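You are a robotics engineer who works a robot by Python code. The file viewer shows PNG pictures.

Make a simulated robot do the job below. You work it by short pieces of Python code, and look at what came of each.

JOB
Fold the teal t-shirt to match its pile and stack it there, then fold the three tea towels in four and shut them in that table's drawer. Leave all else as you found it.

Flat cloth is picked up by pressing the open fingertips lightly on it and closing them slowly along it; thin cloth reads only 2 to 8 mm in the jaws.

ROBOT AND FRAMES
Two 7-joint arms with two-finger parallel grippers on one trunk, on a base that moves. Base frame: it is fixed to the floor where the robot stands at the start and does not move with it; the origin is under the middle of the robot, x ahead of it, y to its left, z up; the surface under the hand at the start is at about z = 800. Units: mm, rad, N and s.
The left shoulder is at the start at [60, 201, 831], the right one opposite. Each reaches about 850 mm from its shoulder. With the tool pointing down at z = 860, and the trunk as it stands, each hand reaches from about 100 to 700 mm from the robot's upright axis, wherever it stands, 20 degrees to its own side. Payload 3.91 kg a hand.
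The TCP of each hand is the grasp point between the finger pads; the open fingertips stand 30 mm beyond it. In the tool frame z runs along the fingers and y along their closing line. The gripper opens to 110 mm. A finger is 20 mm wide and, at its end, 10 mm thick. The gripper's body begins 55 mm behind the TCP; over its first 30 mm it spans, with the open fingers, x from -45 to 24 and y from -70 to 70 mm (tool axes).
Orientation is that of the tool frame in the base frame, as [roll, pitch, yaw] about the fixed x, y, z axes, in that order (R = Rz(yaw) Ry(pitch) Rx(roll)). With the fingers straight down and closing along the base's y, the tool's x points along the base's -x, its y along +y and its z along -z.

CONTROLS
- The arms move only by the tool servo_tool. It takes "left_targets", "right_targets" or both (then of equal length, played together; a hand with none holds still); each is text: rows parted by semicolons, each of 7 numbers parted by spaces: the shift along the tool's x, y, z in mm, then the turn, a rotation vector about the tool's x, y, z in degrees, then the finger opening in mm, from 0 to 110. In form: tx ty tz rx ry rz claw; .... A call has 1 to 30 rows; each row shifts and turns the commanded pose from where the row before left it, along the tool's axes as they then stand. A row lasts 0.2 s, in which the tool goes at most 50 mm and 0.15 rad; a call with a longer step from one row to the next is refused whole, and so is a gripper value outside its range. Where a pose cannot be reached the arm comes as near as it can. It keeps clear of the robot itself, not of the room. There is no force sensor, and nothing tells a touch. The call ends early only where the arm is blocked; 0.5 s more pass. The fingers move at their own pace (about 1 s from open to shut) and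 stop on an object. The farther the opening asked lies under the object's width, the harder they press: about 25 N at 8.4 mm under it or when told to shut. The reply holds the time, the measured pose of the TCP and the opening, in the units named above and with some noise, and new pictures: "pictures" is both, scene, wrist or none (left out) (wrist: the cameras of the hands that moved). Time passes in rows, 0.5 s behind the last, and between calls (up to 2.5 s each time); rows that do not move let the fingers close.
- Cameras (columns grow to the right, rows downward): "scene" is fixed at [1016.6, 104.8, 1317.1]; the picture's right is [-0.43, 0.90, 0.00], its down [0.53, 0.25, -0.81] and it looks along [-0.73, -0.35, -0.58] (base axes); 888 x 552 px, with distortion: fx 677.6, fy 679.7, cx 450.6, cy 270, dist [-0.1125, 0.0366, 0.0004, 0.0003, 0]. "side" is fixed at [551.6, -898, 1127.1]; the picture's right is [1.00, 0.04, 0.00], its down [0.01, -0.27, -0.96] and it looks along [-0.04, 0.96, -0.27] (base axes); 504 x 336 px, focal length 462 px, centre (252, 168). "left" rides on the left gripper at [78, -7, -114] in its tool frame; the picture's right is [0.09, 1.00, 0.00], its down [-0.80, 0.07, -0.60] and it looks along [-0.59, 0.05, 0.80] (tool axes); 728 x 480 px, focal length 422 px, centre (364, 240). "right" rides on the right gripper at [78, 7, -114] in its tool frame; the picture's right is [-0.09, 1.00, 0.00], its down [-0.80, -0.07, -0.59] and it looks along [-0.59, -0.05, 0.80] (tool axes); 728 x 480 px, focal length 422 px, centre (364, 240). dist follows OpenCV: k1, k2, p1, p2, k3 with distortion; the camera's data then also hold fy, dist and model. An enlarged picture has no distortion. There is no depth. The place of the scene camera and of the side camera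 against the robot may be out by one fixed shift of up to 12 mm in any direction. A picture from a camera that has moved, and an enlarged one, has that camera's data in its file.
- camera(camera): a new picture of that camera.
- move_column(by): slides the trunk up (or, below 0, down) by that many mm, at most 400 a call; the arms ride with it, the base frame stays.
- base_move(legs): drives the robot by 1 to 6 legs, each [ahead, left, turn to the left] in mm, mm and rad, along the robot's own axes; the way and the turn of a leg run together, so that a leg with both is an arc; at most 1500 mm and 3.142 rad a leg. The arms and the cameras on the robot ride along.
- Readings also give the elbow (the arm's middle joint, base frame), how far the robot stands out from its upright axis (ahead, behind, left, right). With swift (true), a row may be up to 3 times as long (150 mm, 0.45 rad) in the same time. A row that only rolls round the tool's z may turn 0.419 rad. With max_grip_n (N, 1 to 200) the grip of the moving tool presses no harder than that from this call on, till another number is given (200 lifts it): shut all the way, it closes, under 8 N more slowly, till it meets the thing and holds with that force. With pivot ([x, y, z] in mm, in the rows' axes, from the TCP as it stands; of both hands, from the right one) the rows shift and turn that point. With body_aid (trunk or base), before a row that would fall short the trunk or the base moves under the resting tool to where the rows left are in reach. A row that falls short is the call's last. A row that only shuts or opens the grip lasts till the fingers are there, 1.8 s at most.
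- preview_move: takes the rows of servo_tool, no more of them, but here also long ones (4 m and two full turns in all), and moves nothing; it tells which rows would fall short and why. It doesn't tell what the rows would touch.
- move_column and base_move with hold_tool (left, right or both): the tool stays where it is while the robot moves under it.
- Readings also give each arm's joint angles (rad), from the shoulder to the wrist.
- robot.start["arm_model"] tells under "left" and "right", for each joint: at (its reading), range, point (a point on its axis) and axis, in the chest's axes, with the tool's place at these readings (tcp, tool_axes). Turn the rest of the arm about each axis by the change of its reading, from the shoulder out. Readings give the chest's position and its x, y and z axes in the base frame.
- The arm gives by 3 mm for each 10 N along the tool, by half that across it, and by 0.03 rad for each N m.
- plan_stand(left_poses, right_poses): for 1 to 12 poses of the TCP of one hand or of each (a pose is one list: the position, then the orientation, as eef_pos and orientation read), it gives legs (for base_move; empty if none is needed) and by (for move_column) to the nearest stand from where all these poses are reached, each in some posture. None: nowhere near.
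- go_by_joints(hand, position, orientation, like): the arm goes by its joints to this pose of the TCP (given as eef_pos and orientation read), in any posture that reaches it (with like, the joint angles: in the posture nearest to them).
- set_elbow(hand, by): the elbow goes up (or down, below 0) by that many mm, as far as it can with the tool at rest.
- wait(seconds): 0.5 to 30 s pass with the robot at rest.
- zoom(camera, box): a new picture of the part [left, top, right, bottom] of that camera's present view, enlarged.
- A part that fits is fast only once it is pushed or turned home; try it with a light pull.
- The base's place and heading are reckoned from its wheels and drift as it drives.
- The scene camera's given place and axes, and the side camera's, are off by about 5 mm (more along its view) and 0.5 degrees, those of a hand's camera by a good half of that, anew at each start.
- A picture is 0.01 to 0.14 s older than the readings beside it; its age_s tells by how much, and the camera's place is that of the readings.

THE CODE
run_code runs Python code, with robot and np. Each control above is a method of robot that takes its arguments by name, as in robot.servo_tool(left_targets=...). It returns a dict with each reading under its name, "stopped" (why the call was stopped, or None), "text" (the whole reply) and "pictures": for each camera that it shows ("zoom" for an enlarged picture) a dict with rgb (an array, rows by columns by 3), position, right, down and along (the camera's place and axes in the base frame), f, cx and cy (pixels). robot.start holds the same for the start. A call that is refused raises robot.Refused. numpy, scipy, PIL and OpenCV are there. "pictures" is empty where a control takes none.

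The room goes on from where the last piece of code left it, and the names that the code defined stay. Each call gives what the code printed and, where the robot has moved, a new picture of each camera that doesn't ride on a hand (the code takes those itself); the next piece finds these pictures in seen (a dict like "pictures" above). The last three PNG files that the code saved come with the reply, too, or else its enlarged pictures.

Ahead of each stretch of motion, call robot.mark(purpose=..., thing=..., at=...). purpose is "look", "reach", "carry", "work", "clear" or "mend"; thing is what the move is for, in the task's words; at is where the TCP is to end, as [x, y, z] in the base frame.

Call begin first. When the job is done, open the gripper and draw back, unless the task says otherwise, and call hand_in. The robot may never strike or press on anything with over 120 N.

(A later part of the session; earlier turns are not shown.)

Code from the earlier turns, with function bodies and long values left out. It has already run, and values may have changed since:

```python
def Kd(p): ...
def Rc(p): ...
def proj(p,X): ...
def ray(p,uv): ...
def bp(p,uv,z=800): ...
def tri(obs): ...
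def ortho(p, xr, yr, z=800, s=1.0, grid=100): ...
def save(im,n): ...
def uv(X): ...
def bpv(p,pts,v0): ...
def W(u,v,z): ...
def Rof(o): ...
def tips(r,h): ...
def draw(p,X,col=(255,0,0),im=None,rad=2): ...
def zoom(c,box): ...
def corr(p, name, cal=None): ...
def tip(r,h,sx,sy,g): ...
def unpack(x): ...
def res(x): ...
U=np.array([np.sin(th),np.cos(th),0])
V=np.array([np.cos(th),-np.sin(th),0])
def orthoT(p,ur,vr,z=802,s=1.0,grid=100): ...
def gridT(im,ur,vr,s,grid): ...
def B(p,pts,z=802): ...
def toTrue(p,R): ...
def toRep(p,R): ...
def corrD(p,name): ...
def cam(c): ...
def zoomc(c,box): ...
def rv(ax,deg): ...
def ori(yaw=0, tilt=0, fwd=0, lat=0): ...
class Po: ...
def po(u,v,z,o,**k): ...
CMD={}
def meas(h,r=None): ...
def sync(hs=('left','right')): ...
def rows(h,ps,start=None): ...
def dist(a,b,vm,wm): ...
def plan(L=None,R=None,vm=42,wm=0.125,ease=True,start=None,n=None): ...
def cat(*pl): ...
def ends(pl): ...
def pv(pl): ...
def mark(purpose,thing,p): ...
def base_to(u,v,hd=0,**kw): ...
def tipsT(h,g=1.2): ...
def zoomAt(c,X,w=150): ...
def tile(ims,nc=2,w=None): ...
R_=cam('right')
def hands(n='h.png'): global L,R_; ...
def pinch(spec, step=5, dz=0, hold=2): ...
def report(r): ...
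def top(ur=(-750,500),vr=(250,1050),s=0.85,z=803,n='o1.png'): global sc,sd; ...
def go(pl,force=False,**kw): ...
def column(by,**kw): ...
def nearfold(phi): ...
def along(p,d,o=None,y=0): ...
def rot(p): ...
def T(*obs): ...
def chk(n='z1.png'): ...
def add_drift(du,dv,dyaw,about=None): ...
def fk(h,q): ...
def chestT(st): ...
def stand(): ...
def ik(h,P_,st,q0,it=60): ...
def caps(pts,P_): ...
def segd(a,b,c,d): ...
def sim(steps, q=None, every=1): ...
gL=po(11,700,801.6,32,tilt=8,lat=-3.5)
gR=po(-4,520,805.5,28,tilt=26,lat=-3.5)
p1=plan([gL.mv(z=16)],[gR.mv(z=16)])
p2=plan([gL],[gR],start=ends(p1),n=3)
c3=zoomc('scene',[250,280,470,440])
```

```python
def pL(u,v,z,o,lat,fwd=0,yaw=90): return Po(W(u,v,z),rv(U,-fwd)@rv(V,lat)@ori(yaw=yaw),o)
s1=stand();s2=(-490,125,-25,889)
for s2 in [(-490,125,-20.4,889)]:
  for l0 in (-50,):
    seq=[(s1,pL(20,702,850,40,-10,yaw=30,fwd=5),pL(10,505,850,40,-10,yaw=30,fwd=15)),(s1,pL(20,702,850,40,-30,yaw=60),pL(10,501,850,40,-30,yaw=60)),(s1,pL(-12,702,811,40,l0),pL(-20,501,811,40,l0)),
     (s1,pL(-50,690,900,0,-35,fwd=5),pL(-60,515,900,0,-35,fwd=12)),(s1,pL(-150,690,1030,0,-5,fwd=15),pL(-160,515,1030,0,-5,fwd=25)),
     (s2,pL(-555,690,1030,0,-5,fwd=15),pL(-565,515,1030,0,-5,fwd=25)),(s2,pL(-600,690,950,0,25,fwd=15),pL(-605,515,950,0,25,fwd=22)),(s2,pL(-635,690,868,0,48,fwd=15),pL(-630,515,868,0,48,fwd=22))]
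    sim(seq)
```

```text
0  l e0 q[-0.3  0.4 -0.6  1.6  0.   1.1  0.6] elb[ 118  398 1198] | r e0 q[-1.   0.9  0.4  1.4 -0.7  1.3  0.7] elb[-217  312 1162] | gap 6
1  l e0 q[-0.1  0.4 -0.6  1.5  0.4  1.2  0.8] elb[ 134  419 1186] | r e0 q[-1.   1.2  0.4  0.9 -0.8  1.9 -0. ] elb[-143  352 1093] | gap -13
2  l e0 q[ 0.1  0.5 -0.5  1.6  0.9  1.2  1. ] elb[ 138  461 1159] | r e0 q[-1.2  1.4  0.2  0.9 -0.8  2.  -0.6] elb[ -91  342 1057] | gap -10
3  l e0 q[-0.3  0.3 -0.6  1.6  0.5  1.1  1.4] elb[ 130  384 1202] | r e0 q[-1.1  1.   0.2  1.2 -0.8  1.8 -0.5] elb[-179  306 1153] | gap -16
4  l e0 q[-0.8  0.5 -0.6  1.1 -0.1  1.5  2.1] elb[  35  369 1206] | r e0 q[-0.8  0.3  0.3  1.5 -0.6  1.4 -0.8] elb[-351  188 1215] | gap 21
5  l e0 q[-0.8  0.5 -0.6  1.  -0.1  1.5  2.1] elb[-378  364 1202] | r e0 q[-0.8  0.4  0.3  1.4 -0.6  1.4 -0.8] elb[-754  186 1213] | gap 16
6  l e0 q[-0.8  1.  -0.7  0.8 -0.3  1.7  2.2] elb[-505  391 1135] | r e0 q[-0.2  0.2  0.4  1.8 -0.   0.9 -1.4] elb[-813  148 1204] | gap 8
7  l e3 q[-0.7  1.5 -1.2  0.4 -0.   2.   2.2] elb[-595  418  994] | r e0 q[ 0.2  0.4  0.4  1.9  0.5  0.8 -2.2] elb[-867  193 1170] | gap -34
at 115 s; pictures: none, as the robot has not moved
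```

```python
gL=pL(8,702,802,42,-12);gR=po(15,551,804,28,tilt=28)
sim([(stand(),pL(8,702,830,42,-6,yaw=45),gR.mv(z=30)),(stand(),gL,gR),(stand(),pL(0,684,850,0,-10,fwd=0),gR.mv(z=50,u=-14))])
mark('mend','teal t-shirt',gL)
a,b_=CMD['left'],CMD['right']
pl=plan([a.mv(z=14,o=8),pL(5,702,842,42,-8,yaw=45),gL.mv(z=36)],[along(b_,0,22,y=8).mv(z=8),po(0,535,838,28,tilt=27),gR.mv(z=34)],vm=25)
r=go(pl);hands()
c3=zoomc('scene',[250,280,470,440]);save(c3['rgb'],'z3.png')
```

```text
0  l e0 q[-0.4  0.5 -0.6  1.5  0.   1.1  0.9] elb[  85  421 1188] | r e0 q[-1.   0.8  0.2  1.6 -0.9  0.9  1.3] elb[-225  293 1175] | gap 7
1  l e0 q[-0.4  0.5 -0.7  1.6  0.3  1.1  1.5] elb[  73  429 1183] | r e0 q[-1.   0.9  0.2  1.6 -0.9  0.9  1.4] elb[-215  301 1168] | gap 9
2  l e0 q[-0.5  0.4 -0.8  1.6  0.2  1.2  1.6] elb[  80  397 1199] | r e0 q[-1.   0.8  0.2  1.6 -0.8  1.   1.3] elb[-241  286 1183] | gap 21
t 118.3 stopped None | chest [-80.2 140.3 888.8] hd -20.4
  left tip(u,v,z)=[  8.1 701.8 838.8] dir=[-0.207 -0.    -0.978] y=[-0.002 -1.     0.001] o=42.2 err [ 0.1 -0.2  0.8] elb [  74.   420.4 1191.3] q [-0.42  0.48 -0.77  1.52  0.22  1.16  1.56]
  right tip(u,v,z)=[ 16.6 552.3 835.9] dir=[-0.005  0.463 -0.887] y=[ 1.    -0.001 -0.006] o=27.6 err [ 1.6  1.3 -2.1] elb [-229.5  296.2 1175.7] q [-1.    0.83  0.23  1.54 -0.84  0.94  1.28]
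at 118 s; pictures: scene, side, h.png, z3.png
```

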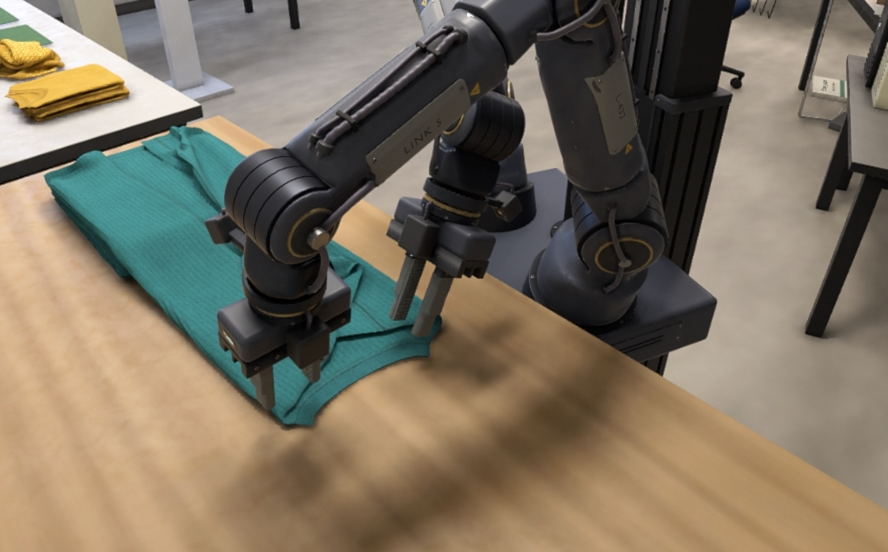

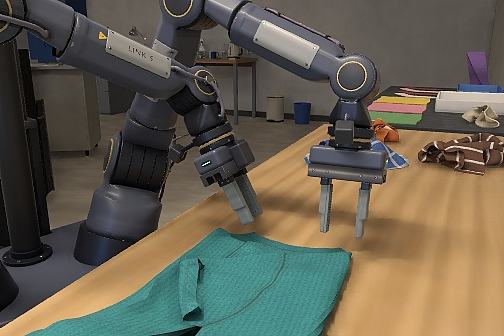

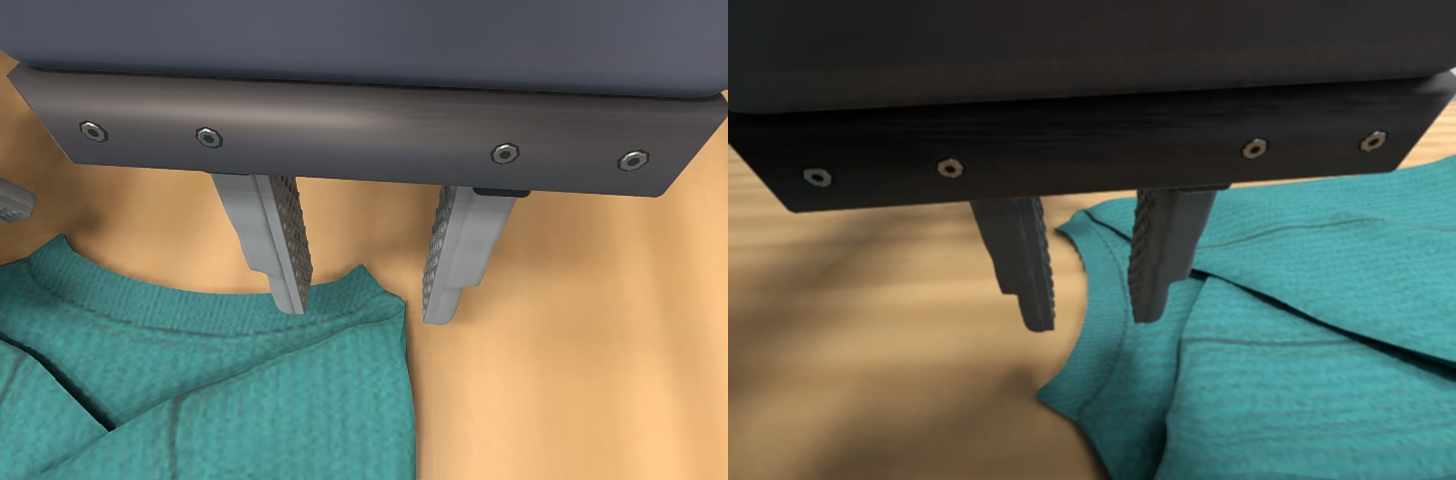

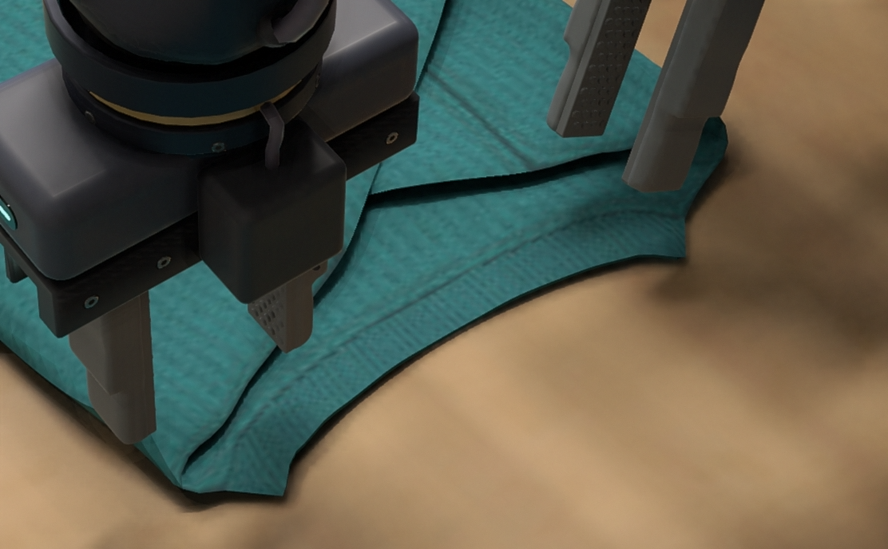

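```python
gL=pL(7,702,801,42,-12);gR=po(13.5,550.5,805.2,28,tilt=28)
p1=plan([gL.mv(z=12)],[gR.mv(z=12)],n=2);p2=plan([gL],[gR],start=ends(p1),n=2)
r=go(cat(p1,p2));hands('h0.png')
r=go(pinch({'left':1,'right':-1},step=5.2,dz=-0.5));hands()
c3=zoomc('scene',[250,280,470,440]);save(c3['rgb'],'z3.png')
```

```text
t 119.3 stopped None | chest [-80.4 140.  889.1] hd -20.4
  left tip(u,v,z)=[  6.6 701.4 804. ] dir=[-0.207 -0.    -0.978] y=[-0.002 -1.     0.001] o=42.0 err [-0.4 -0.6  3. ] elb [  67.1  431.9 1186.5] q [-0.38  0.52 -0.75  1.57  0.26  1.06  1.52]
  right tip(u,v,z)=[ 13.4 551.1 807.3] dir=[ 0.     0.468 -0.884] y=[1.    0.001 0.001] o=27.6 err [-0.1  0.6  2.1] elb [-216.9  300.  1169.9] q [-1.01  0.86  0.19  1.6  -0.89  0.86  1.35]
t 126.3 stopped None | chest [-80.4 139.8 888.8] hd -20.4
  left tip(u,v,z)=[  6.5 684.8 804.1] dir=[-0.208  0.002 -0.978] y=[-0.003 -1.    -0.002] o=5.4 err [-0.5  1.3  3.6] elb [  69.8  421.6 1191.7] q [-0.42  0.48 -0.76  1.64  0.23  1.03  1.54]
  right tip(u,v,z)=[  2.7 551.2 806.5] dir=[ 0.005  0.475 -0.88 ] y=[ 1.    -0.002  0.004] o=0.0 err [0.7 0.7 1.8] elb [-229.3  299.1 1173.9] q [-1.    0.83  0.18  1.64 -0.9   0.83  1.35]
at 126 s; pictures: scene, side, h0.png, h.png, z3.png
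```

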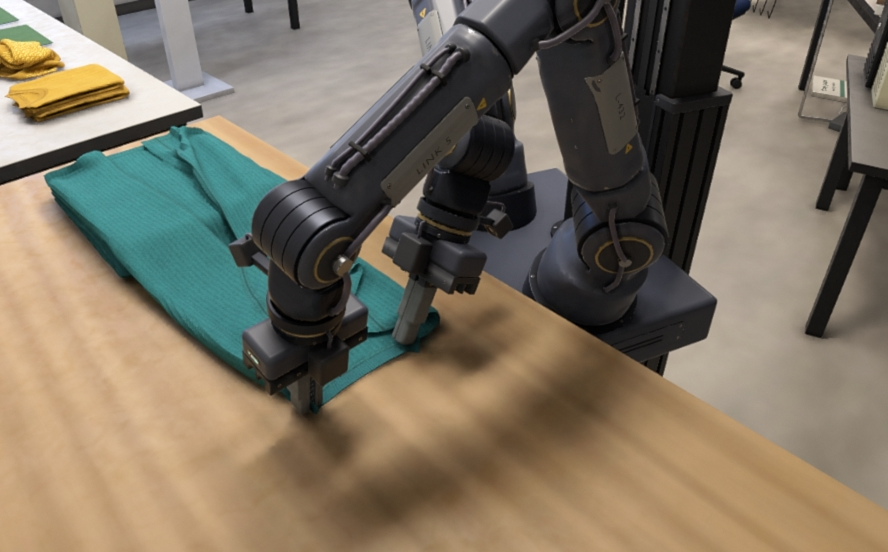

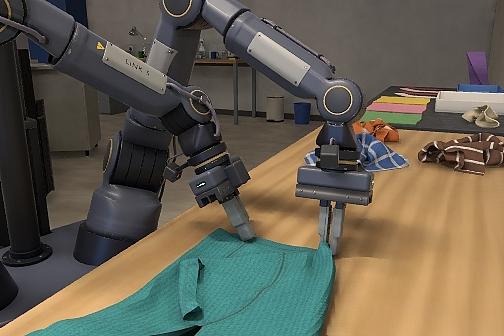

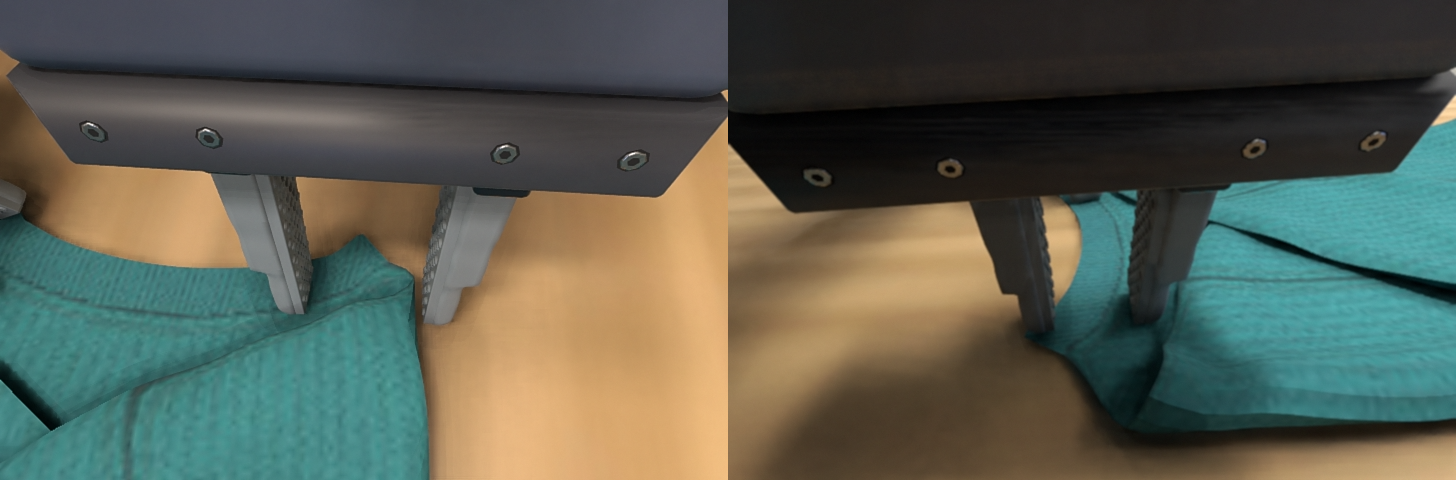

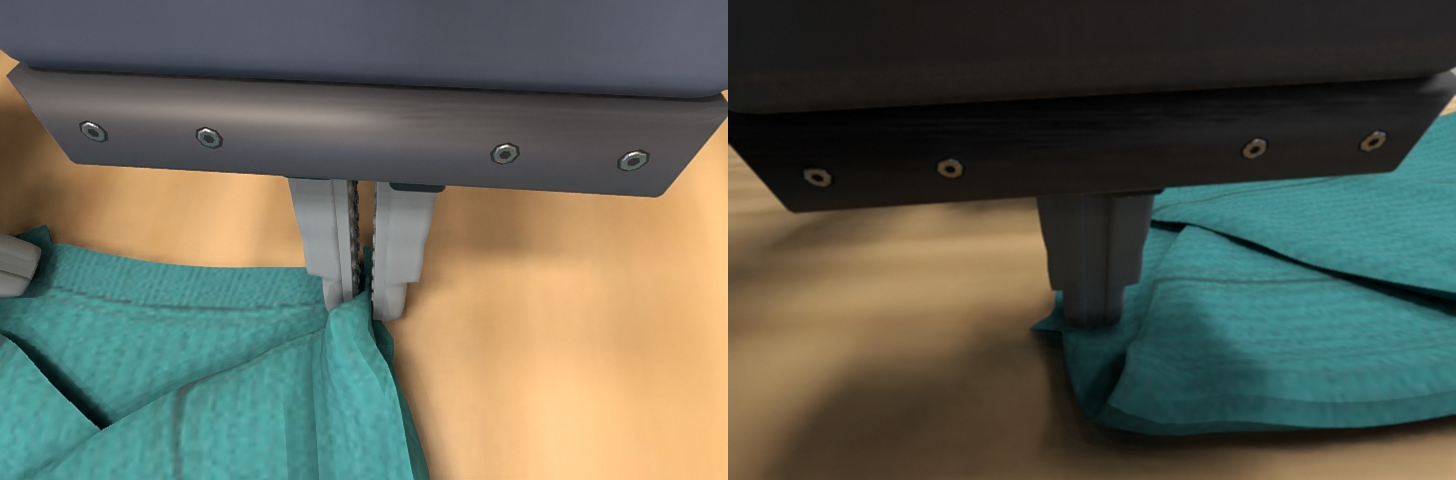

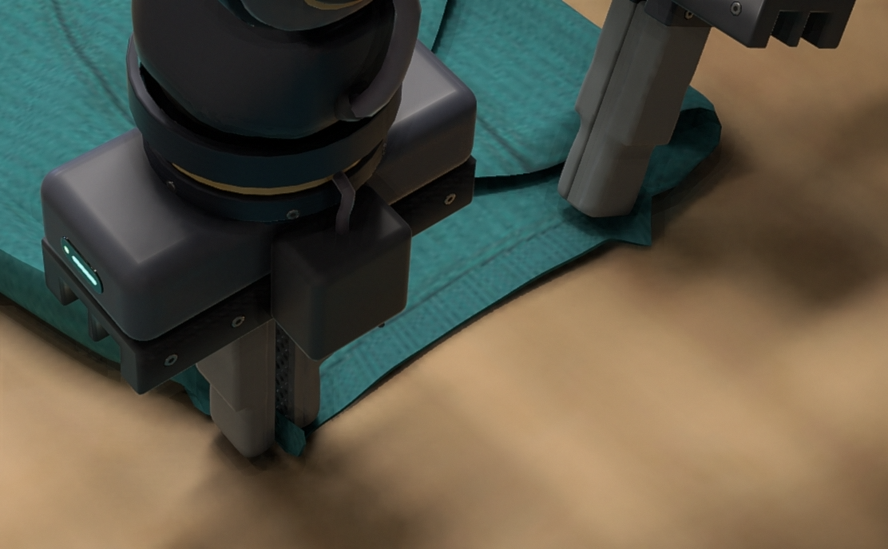

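```python
print(B(c3,[(720,140),(650,243),(652,197),(700,170)],803),B(R_,[rot((1095-728,420)),rot((1130-728,352)),rot((1200-728,437))],806))
a=CMD['left'];s1=stand()
for lat,fw in((5,3),(12,3)):
    sim([(s1,a,po(0,530,835,30,tilt=20,yaw=30)),(s1,a,pL(-6,505,835,44,lat,fwd=fw)),(s1,a,pL(-6,505,802,44,lat,fwd=fw)),(s1,a,pL(-6,523,802,5,lat,fwd=fw))])
```

```text
[[  4.2 494.5 803. ]
 [ 27.4 547.8 803. ]
 [ 10.5 532.  803. ]
 [ 11.3 510.6 803. ]] [[  6.8 498.8 806. ]
 [ -6.7 524.4 806. ]
 [-19.  490.6 806. ]]
0  l e0 q[-0.4  0.5 -0.8  1.6  0.2  1.   1.5] elb[  78  416 1190] | r e0 q[-0.7  0.8  0.5  1.6 -0.7  0.9  0.6] elb[-291  314 1169] | gap 45
1  l e0 q[-0.4  0.5 -0.8  1.6  0.2  1.   1.5] elb[  78  416 1190] | r e0 q[-0.6  0.9  0.7  1.5 -0.7  1.3 -0.4] elb[-303  363 1129] | gap 17
2  l e0 q[-0.4  0.5 -0.8  1.6  0.2  1.   1.5] elb[  78  416 1190] | r e0 q[-0.6  1.   0.7  1.5 -0.8  1.2 -0.4] elb[-301  372 1120] | gap 33
3  l e0 q[-0.4  0.5 -0.8  1.6  0.2  1.   1.5] elb[  78  416 1190] | r e0 q[-0.6  1.   0.7  1.4 -0.8  1.2 -0.5] elb[-298  378 1113] | gap 26
0  l e0 q[-0.4  0.5 -0.8  1.6  0.2  1.   1.5] elb[  78  416 1190] | r e0 q[-0.7  0.8  0.5  1.6 -0.7  0.9  0.6] elb[-291  314 1169] | gap 45
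1  l e0 q[-0.4  0.5 -0.8  1.6  0.2  1.   1.5] elb[  78  416 1190] | r e0 q[-0.5  0.9  0.8  1.5 -0.7  1.2 -0.5] elb[-330  361 1128] | gap 42
2  l e0 q[-0.4  0.5 -0.8  1.6  0.2  1.   1.5] elb[  78  416 1190] | r e0 q[-0.5  0.9  0.8  1.6 -0.7  1.1 -0.4] elb[-328  370 1119] | gap 52
3  l e0 q[-0.4  0.5 -0.8  1.6  0.2  1.   1.5] elb[  78  416 1190] | r e0 q[-0.5  1.   0.8  1.5 -0.7  1.1 -0.5] elb[-325  377 1111] | gap 37
at 126 s; pictures: none, as the robot has not moved
```

```python
gR=pL(-5,504,802.6,42,6,fwd=3);b_=CMD['right']
mark('mend','teal t-shirt',gR)
p1=plan(None,[b_.mv(z=16,v=-3),po(-2,525,838,25,tilt=18,yaw=35),gR.mv(z=34),gR.mv(z=14)],vm=25);p2=plan(None,[gR],start=ends(p1),n=2)
r=go(cat(p1,p2));hands('h0.png')
if r and not r['stopped']:
    r=go(pinch({'right':-1},step=5.2,dz=-0.5));hands()
c3=zoomc('scene',[250,280,470,440]);save(c3['rgb'],'z3.png')
```

```text
t 130.3 stopped None | chest [-80.6 140.2 888.6] hd -20.4
  left tip(u,v,z)=[  6.5 684.7 804.1] dir=[-0.208  0.002 -0.978] y=[-0.003 -1.    -0.002] o=5.4 err [-0.5  1.2  3.6] elb [  69.8  421.6 1191.7] q [-0.42  0.48 -0.76  1.64  0.23  1.03  1.54]
  right tip(u,v,z)=[ -3.9 504.6 803.3] dir=[ 0.104  0.051 -0.993] y=[-0.    -0.999 -0.051] o=42.0 err [1.1 0.6 0.7] elb [-309.6  377.2 1120.7] q [-0.56  0.96  0.72  1.51 -0.76  1.18 -0.41]
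t 137.5 stopped None | chest [-80.5 140.  888.5] hd -20.4
  left tip(u,v,z)=[  6.5 684.7 804.1] dir=[-0.208  0.002 -0.978] y=[-0.003 -1.    -0.002] o=5.4 err [-0.5  1.2  3.6] elb [  69.8  421.6 1191.7] q [-0.42  0.48 -0.76  1.64  0.23  1.03  1.54]
  right tip(u,v,z)=[ -3.5 521.6 804. ] dir=[ 0.101  0.054 -0.993] y=[-0.003 -0.999 -0.054] o=6.9 err [ 1.5 -0.9  0.9] elb [-303.9  381.7 1114. ] q [-0.56  0.98  0.71  1.45 -0.76  1.21 -0.45]
at 138 s; pictures: scene, side, h0.png, h.png, z3.png
```

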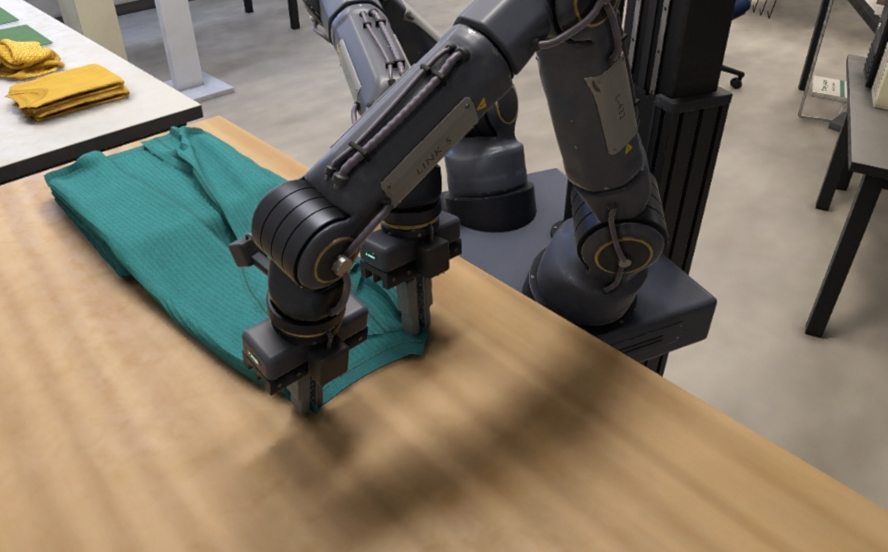

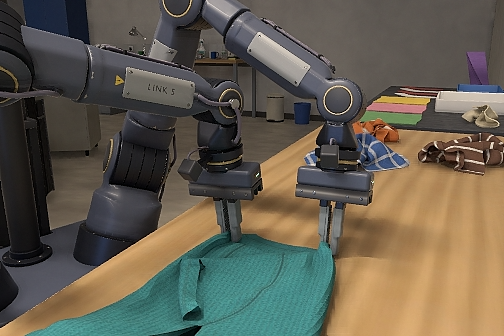

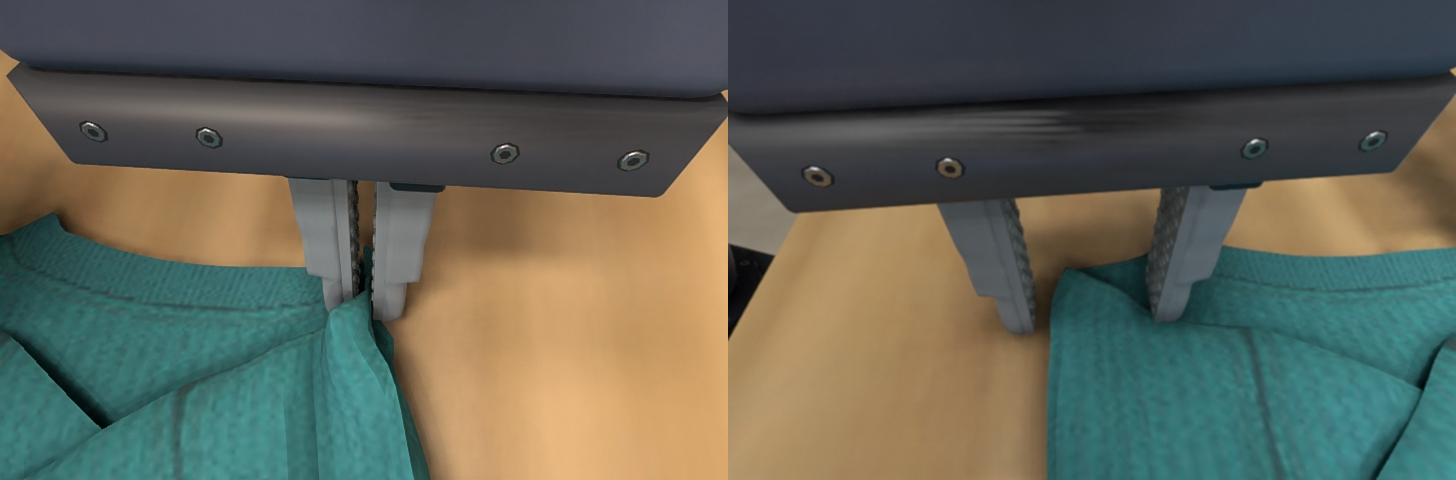

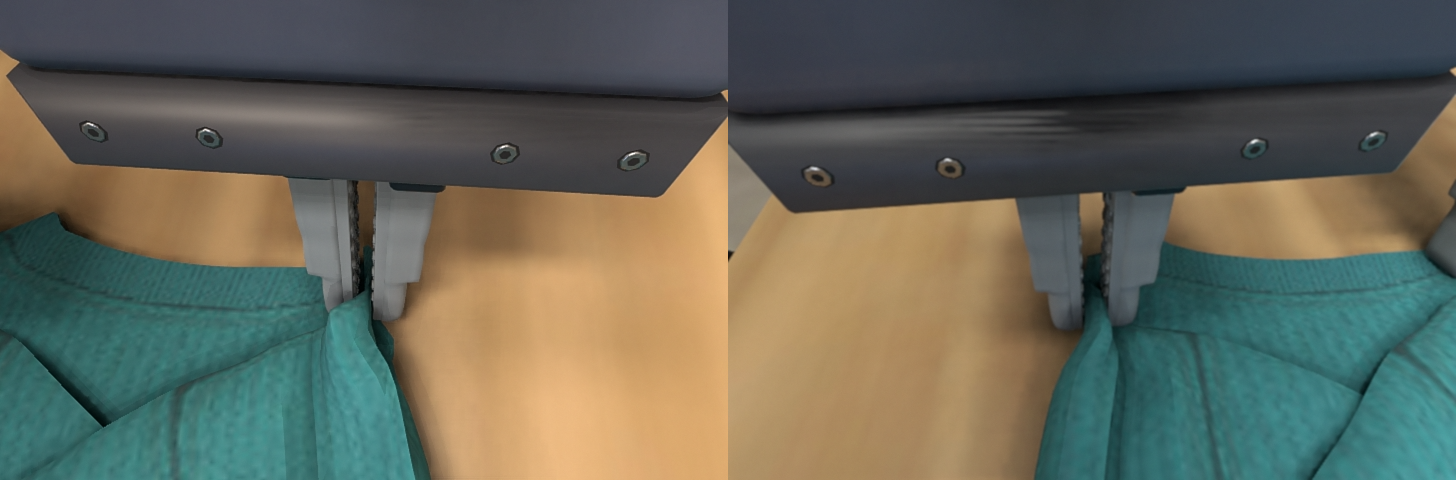

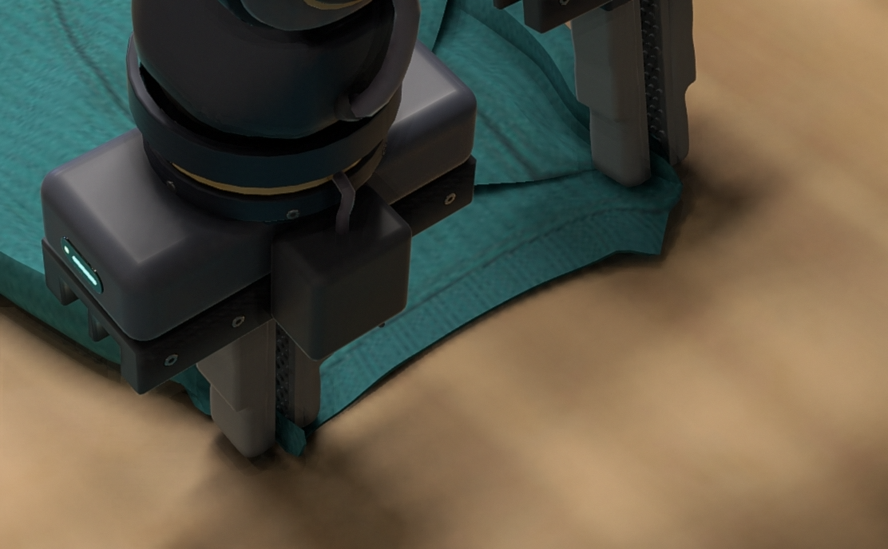

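```python
s1=stand();s2=(-455,130,-20.4,889)
Lw=[pL(0,688,835,0,-10),pL(-70,690,935,0,-2,fwd=6),pL(-165,690,1030,0,8,fwd=12)]
Rw=[pL(-10,519,835,0,6,fwd=8),pL(-80,516,935,0,10,fwd=18),pL(-175,516,1030,0,14,fwd=26)]
d=s2[0]-s1[0];dv=s2[1]-s1[1]
sim([(s1,a,b) for a,b in zip(Lw,Rw)]+[(s2,Lw[-1].mv(u=d,v=dv),Rw[-1].mv(u=d,v=dv)),(s2,pL(-595,690,950,0,20,fwd=12),pL(-595,516,950,0,26,fwd=24)),(s2,pL(-640,690,872,0,28,fwd=12),pL(-632,516,872,0,36,fwd=22))])
mark('work','teal t-shirt',pL(-640,690,872,0,28,fwd=12))
r=go(plan(Lw,Rw,vm=30));hands()
```

```text
0  l e0 q[-0.5  0.5 -0.8  1.6  0.2  1.1  1.6] elb[  75  406 1195] | r e0 q[-0.6  0.9  0.7  1.5 -0.8  1.2 -0.4] elb[-309  356 1135] | gap 28
1  l e0 q[-0.8  0.5 -0.8  1.3  0.   1.3  1.9] elb[  43  373 1205] | r e0 q[-0.4  0.6  0.8  1.6 -0.7  1.2 -0.6] elb[-381  274 1178] | gap 36
2  l e0 q[-0.8  0.8 -0.8  0.8 -0.   1.7  2.1] elb[ -39  384 1177] | r e0 q[-0.   0.3  1.   1.6 -0.5  1.2 -0.9] elb[-425  174 1194] | gap 18
3  l e0 q[-0.8  0.8 -0.8  0.8 -0.   1.7  2.1] elb[-413  374 1178] | r e0 q[-0.   0.3  1.   1.6 -0.5  1.2 -0.9] elb[-800  165 1194] | gap 18
4  l e0 q[-0.8  1.  -0.8  0.7 -0.1  1.8  2.2] elb[-487  399 1120] | r e0 q[ 0.4  0.3  1.   1.8 -0.2  0.9 -1.3] elb[-832  151 1180] | gap 14
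5  l e0 q[-0.7  1.3 -0.8  0.4 -0.1  1.8  2.3] elb[-534  423 1045] | r e0 q[ 0.6  0.5  1.1  1.9 -0.1  0.8 -1.6] elb[-885  169 1139] | gap 14
t 140.4 stopped None | chest [-79.5 140.7 889.2] hd -20.4
  left tip(u,v,z)=[-166.2  689.3 1029.6] dir=[ 0.138  0.205 -0.969] y=[-0.001 -0.978 -0.207] o=2.9 err [-1.2 -0.7 -0.4] elb [ -40.   392.  1179.6] q [-0.84  0.76 -0.82  0.8  -0.04  1.72  2.1 ]
  right tip(u,v,z)=[-174.8  516.8 1029.5] dir=[ 0.239  0.427 -0.872] y=[ 0.005 -0.898 -0.439] o=7.1 err [ 0.2  0.8 -0.5] elb [-427.6  174.  1198.8] q [-0.02  0.27  0.98  1.59 -0.5   1.2  -0.93]
at 140 s; pictures: scene, side, h.png
```

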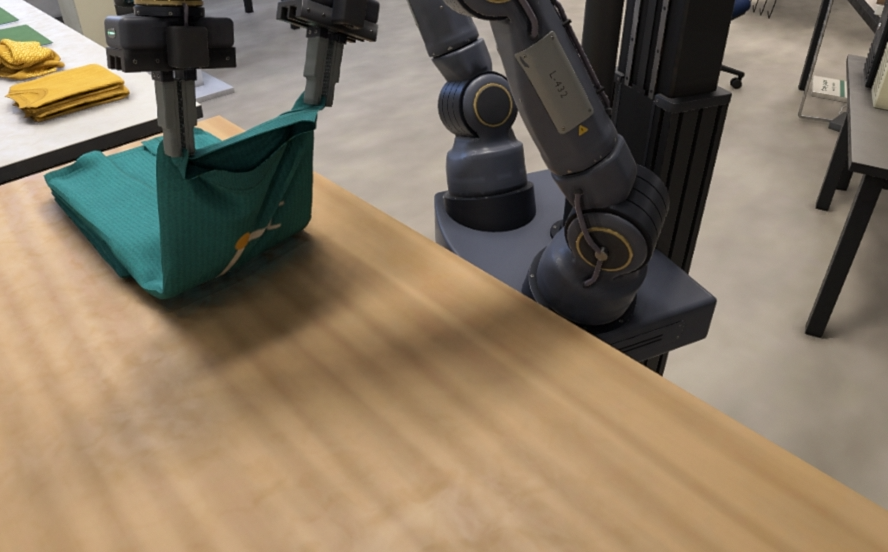

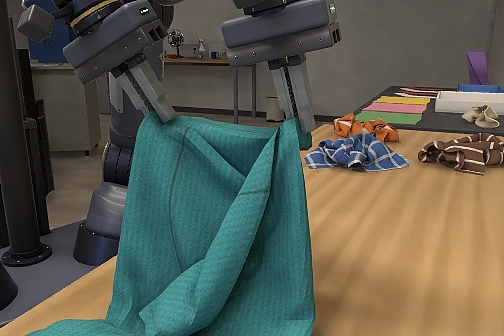

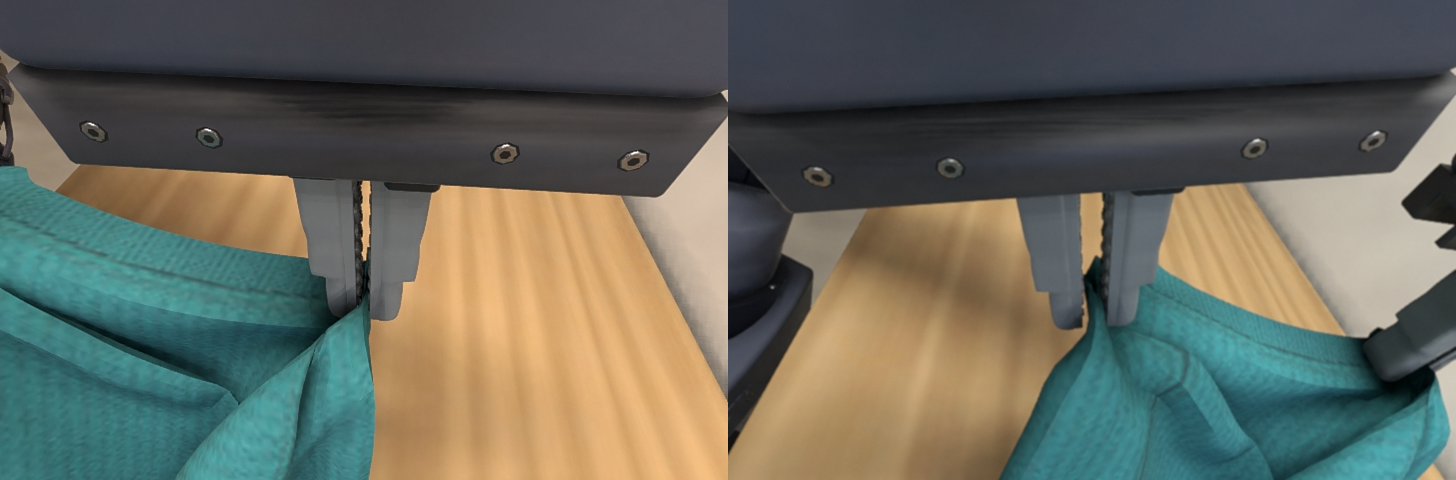

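```python
s1=stand()
r=base_to(-450,135,s1[2]);hands();chk()
```

```text
leg [ 122.25  -349.786    0.   ]
t 143.8 stopped None | chest [-453.7  131.1  888.9] hd -21.0
  left tip(u,v,z)=[-541.6  679.7 1029.2] dir=[ 0.14   0.207 -0.968] y=[ 0.003 -0.978 -0.209] o=2.9 err [0. 0. 0.] elb [-420.4  377.6 1179.7] q [-0.84  0.76 -0.82  0.8  -0.05  1.72  2.1 ]
  right tip(u,v,z)=[-549.6  505.6 1029.4] dir=[ 0.238  0.428 -0.872] y=[ 0.009 -0.898 -0.439] o=7.1 err [0. 0. 0.] elb [-803.7  160.7 1194.1] q [-0.02  0.27  0.98  1.6  -0.5   1.19 -0.93]
at 144 s; pictures: scene, side, h.png, z1.png
```

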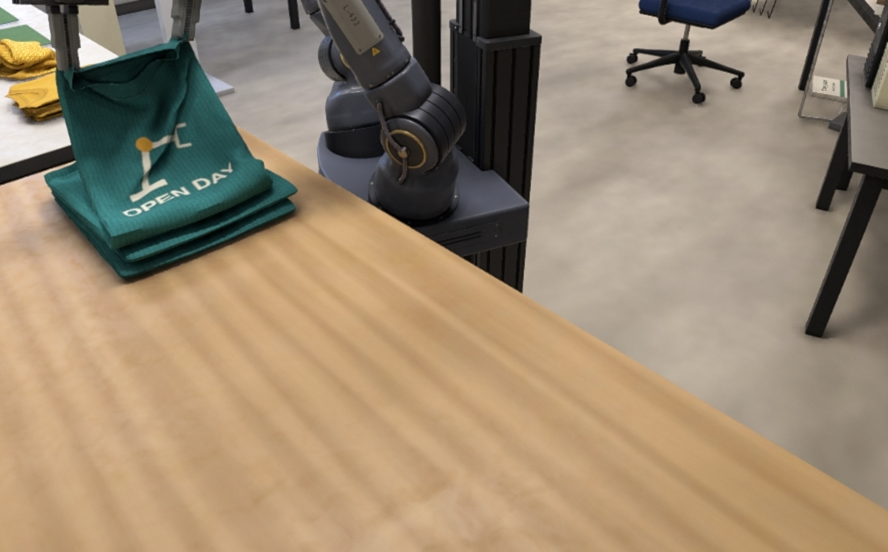

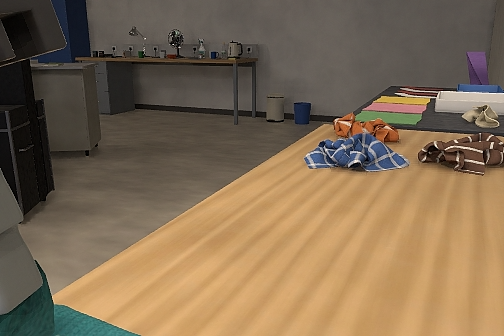

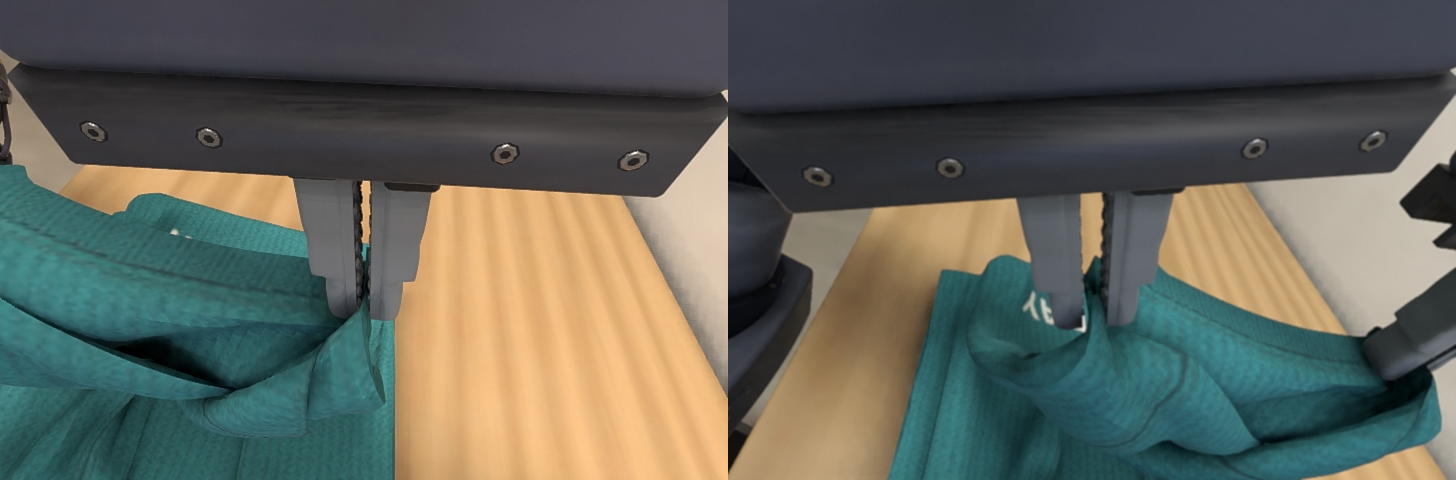

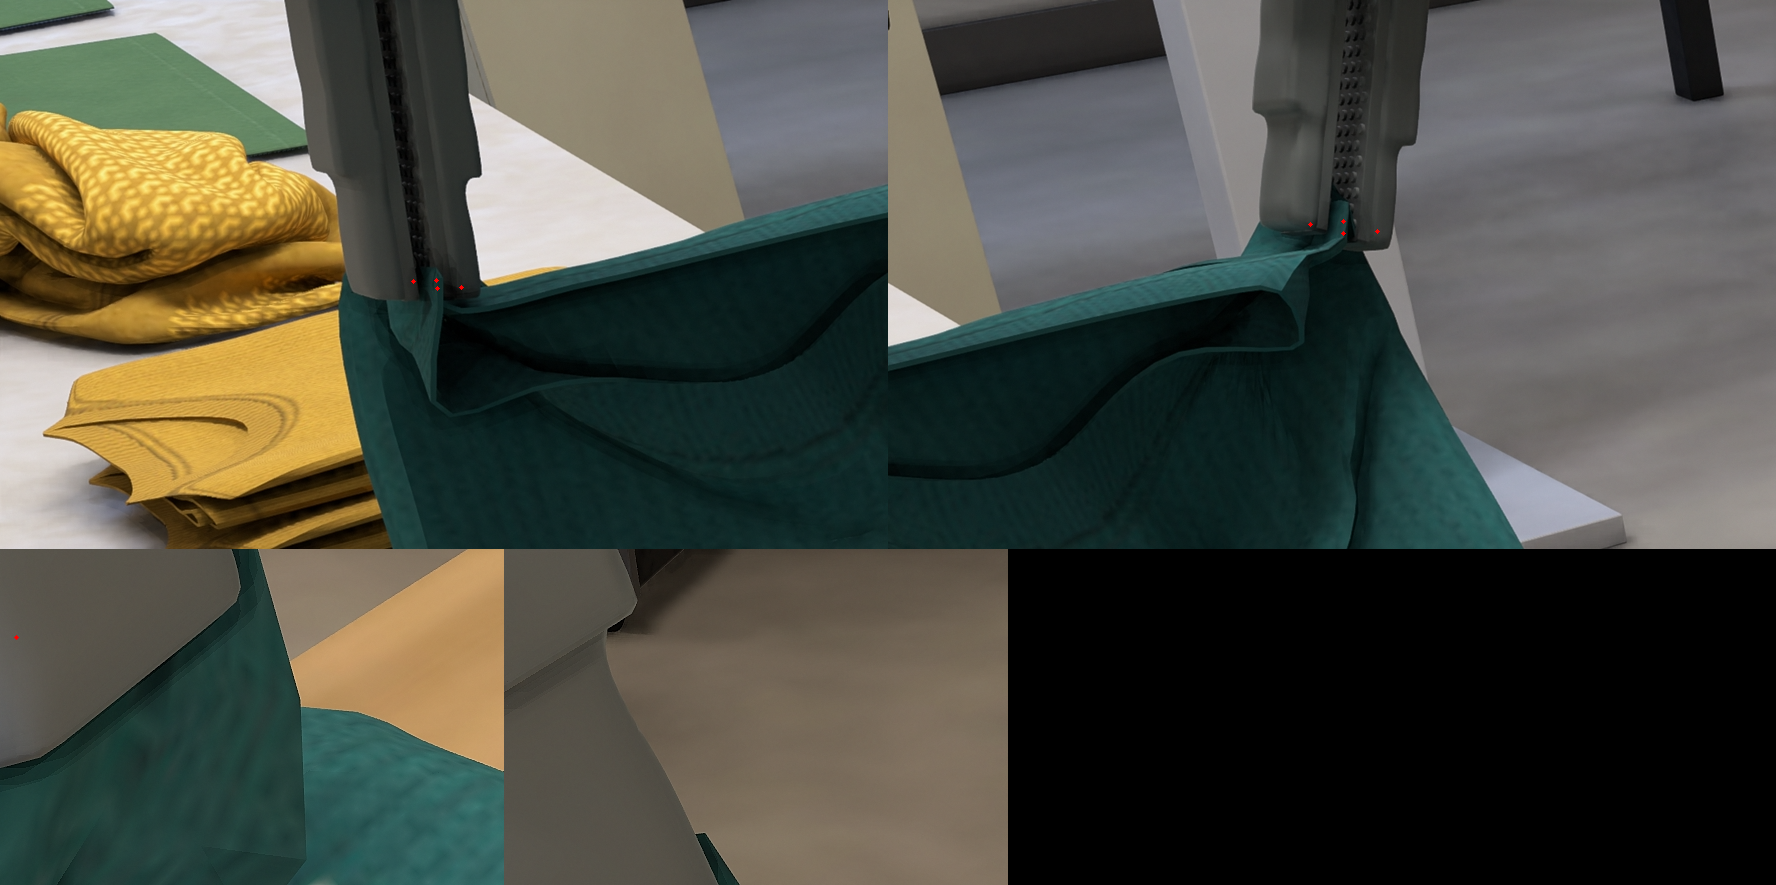

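```python
add_drift(0,4,0)
c3=zoomc('scene',[30,20,330,300]);save(c3['rgb'],'z3.png');sc=cam('scene');R_=cam('right')
print(T((sc,(268,184)),(R_,rot((1000-728,257)))),B(sc,[(271,187),(114,247)],848), B(R_,[rot((942-728,270))],828))
```

```text
(array([-343.1,  510.2,  859.3]), np.float64(1.4)) [[-351.3  503.8  848. ]
 [-356.9  739.1  848. ]] [[-346.6  460.8  828. ]]
at 144 s; pictures: z3.png
```

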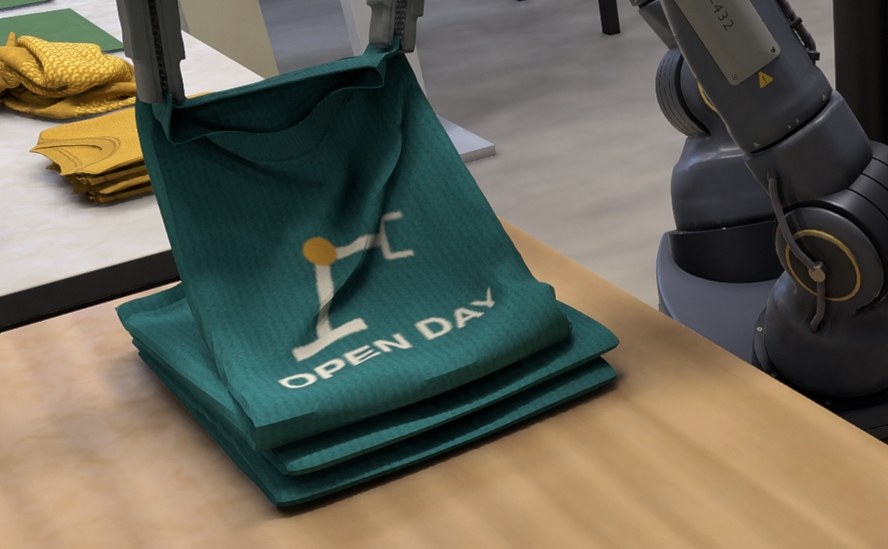

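```python
Lw=[pL(-590,694,955,0,20,fwd=12),pL(-628,698,878,0,28,fwd=12)]
Rw=[pL(-592,518,955,0,26,fwd=24),pL(-624,521,878,0,36,fwd=22)]
r=go(plan(Lw,Rw,vm=24));hands()
c3=zoomc('scene',[20,70,330,300]);save(c3['rgb'],'z3.png')
```

```text
t 146.8 stopped None | chest [-455.6  134.6  889.4] hd -21.0
  left tip(u,v,z)=[-626.2  697.9  880. ] dir=[ 0.467  0.184 -0.865] y=[-0.002 -0.978 -0.209] o=2.9 err [ 1.8 -0.1  2. ] elb [-532.3  421.9 1063.1] q [-0.74  1.25 -0.8   0.52 -0.08  1.81  2.28]
  right tip(u,v,z)=[-625.5  521.8  877.3] dir=[ 0.583  0.307 -0.752] y=[ 0.005 -0.927 -0.375] o=7.0 err [-1.5  0.8 -0.7] elb [-879.8  166.8 1145. ] q [ 0.58  0.46  1.03  1.89 -0.12  0.79 -1.63]
at 147 s; pictures: scene, side, h.png, z3.png
```

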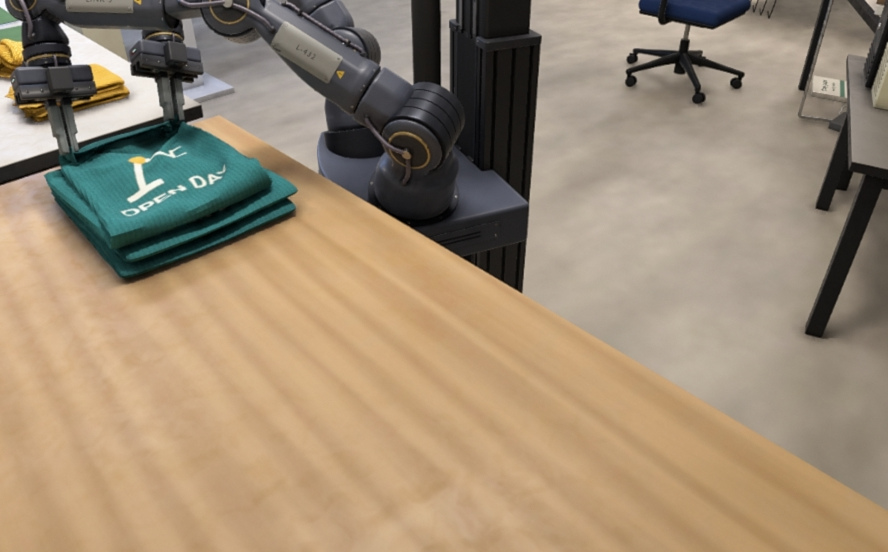

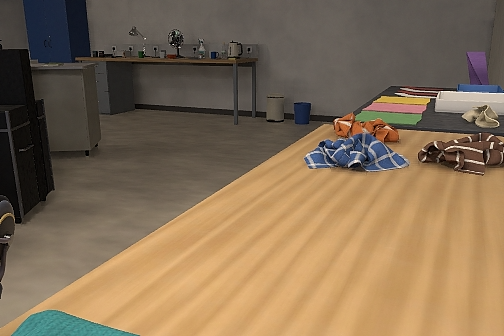

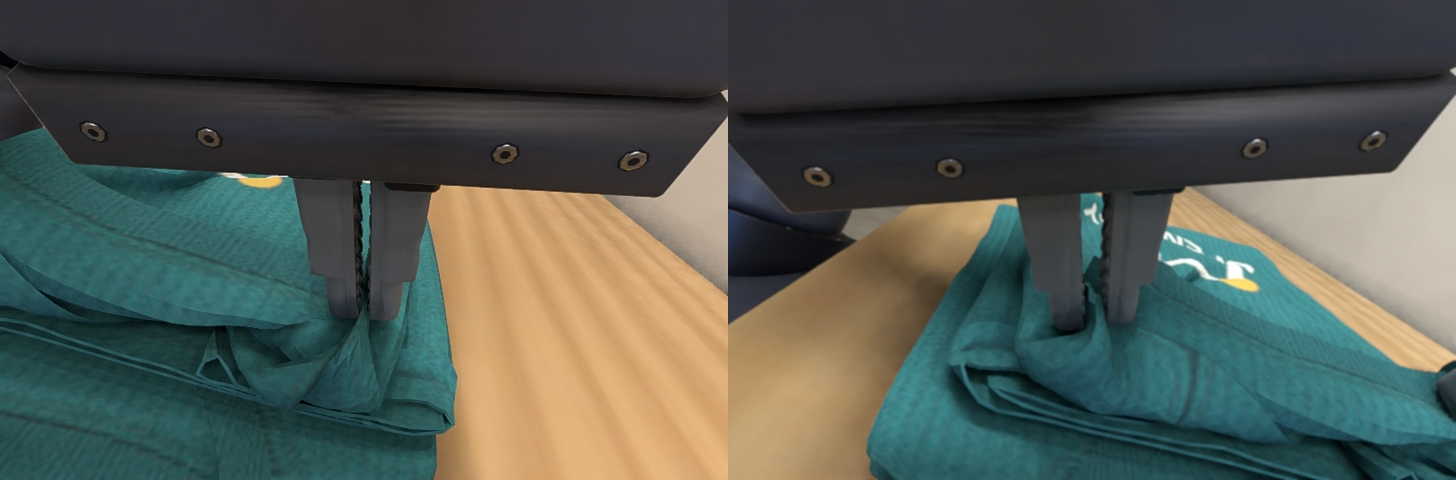

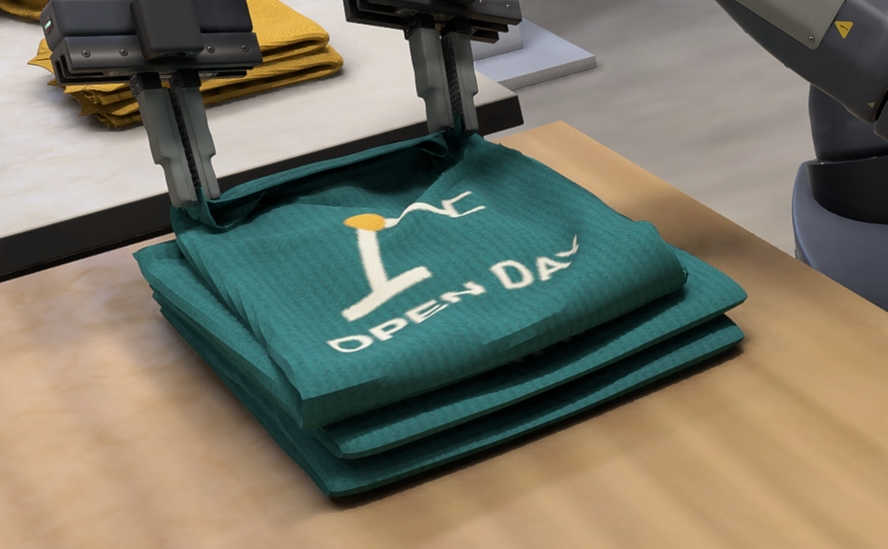

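```python
Lw=[pL(-655,702,874,0,26,fwd=16)];Rw=[pL(-652,517,874,0,44,fwd=18)]
sim([(stand(),Lw[0],Rw[0])])
r=go(plan(Lw,Rw,vm=12,wm=0.06));hands()
c3=zoomc('scene',[20,70,330,300]);save(c3['rgb'],'z3.png')
```

```text
0  l e0 q[-0.7  1.3 -0.8  0.4 -0.1  1.8  2.3] elb[-538  424 1045] | r e0 q[ 0.7  0.6  1.1  1.8 -0.   0.9 -1.8] elb[-909  178 1115] | gap 27
t 148.2 stopped None | chest [-455.6  134.6  889.4] hd -21.0
  left tip(u,v,z)=[-652.5  702.2  874.3] dir=[ 0.439  0.243 -0.865] y=[-0.004 -0.962 -0.272] o=2.9 err [2.5 0.2 0.3] elb [-538.9  423.  1044.8] q [-0.74  1.31 -0.8   0.43 -0.07  1.8   2.33]
  right tip(u,v,z)=[-651.9  517.8  872.3] dir=[ 0.694  0.226 -0.684] y=[ 0.004 -0.95  -0.311] o=7.1 err [ 0.1  0.8 -1.7] elb [-909.9  171.9 1116.2] q [ 0.71  0.57  1.07  1.81 -0.05  0.93 -1.76]
at 148 s; pictures: scene, side, h.png, z3.png
```

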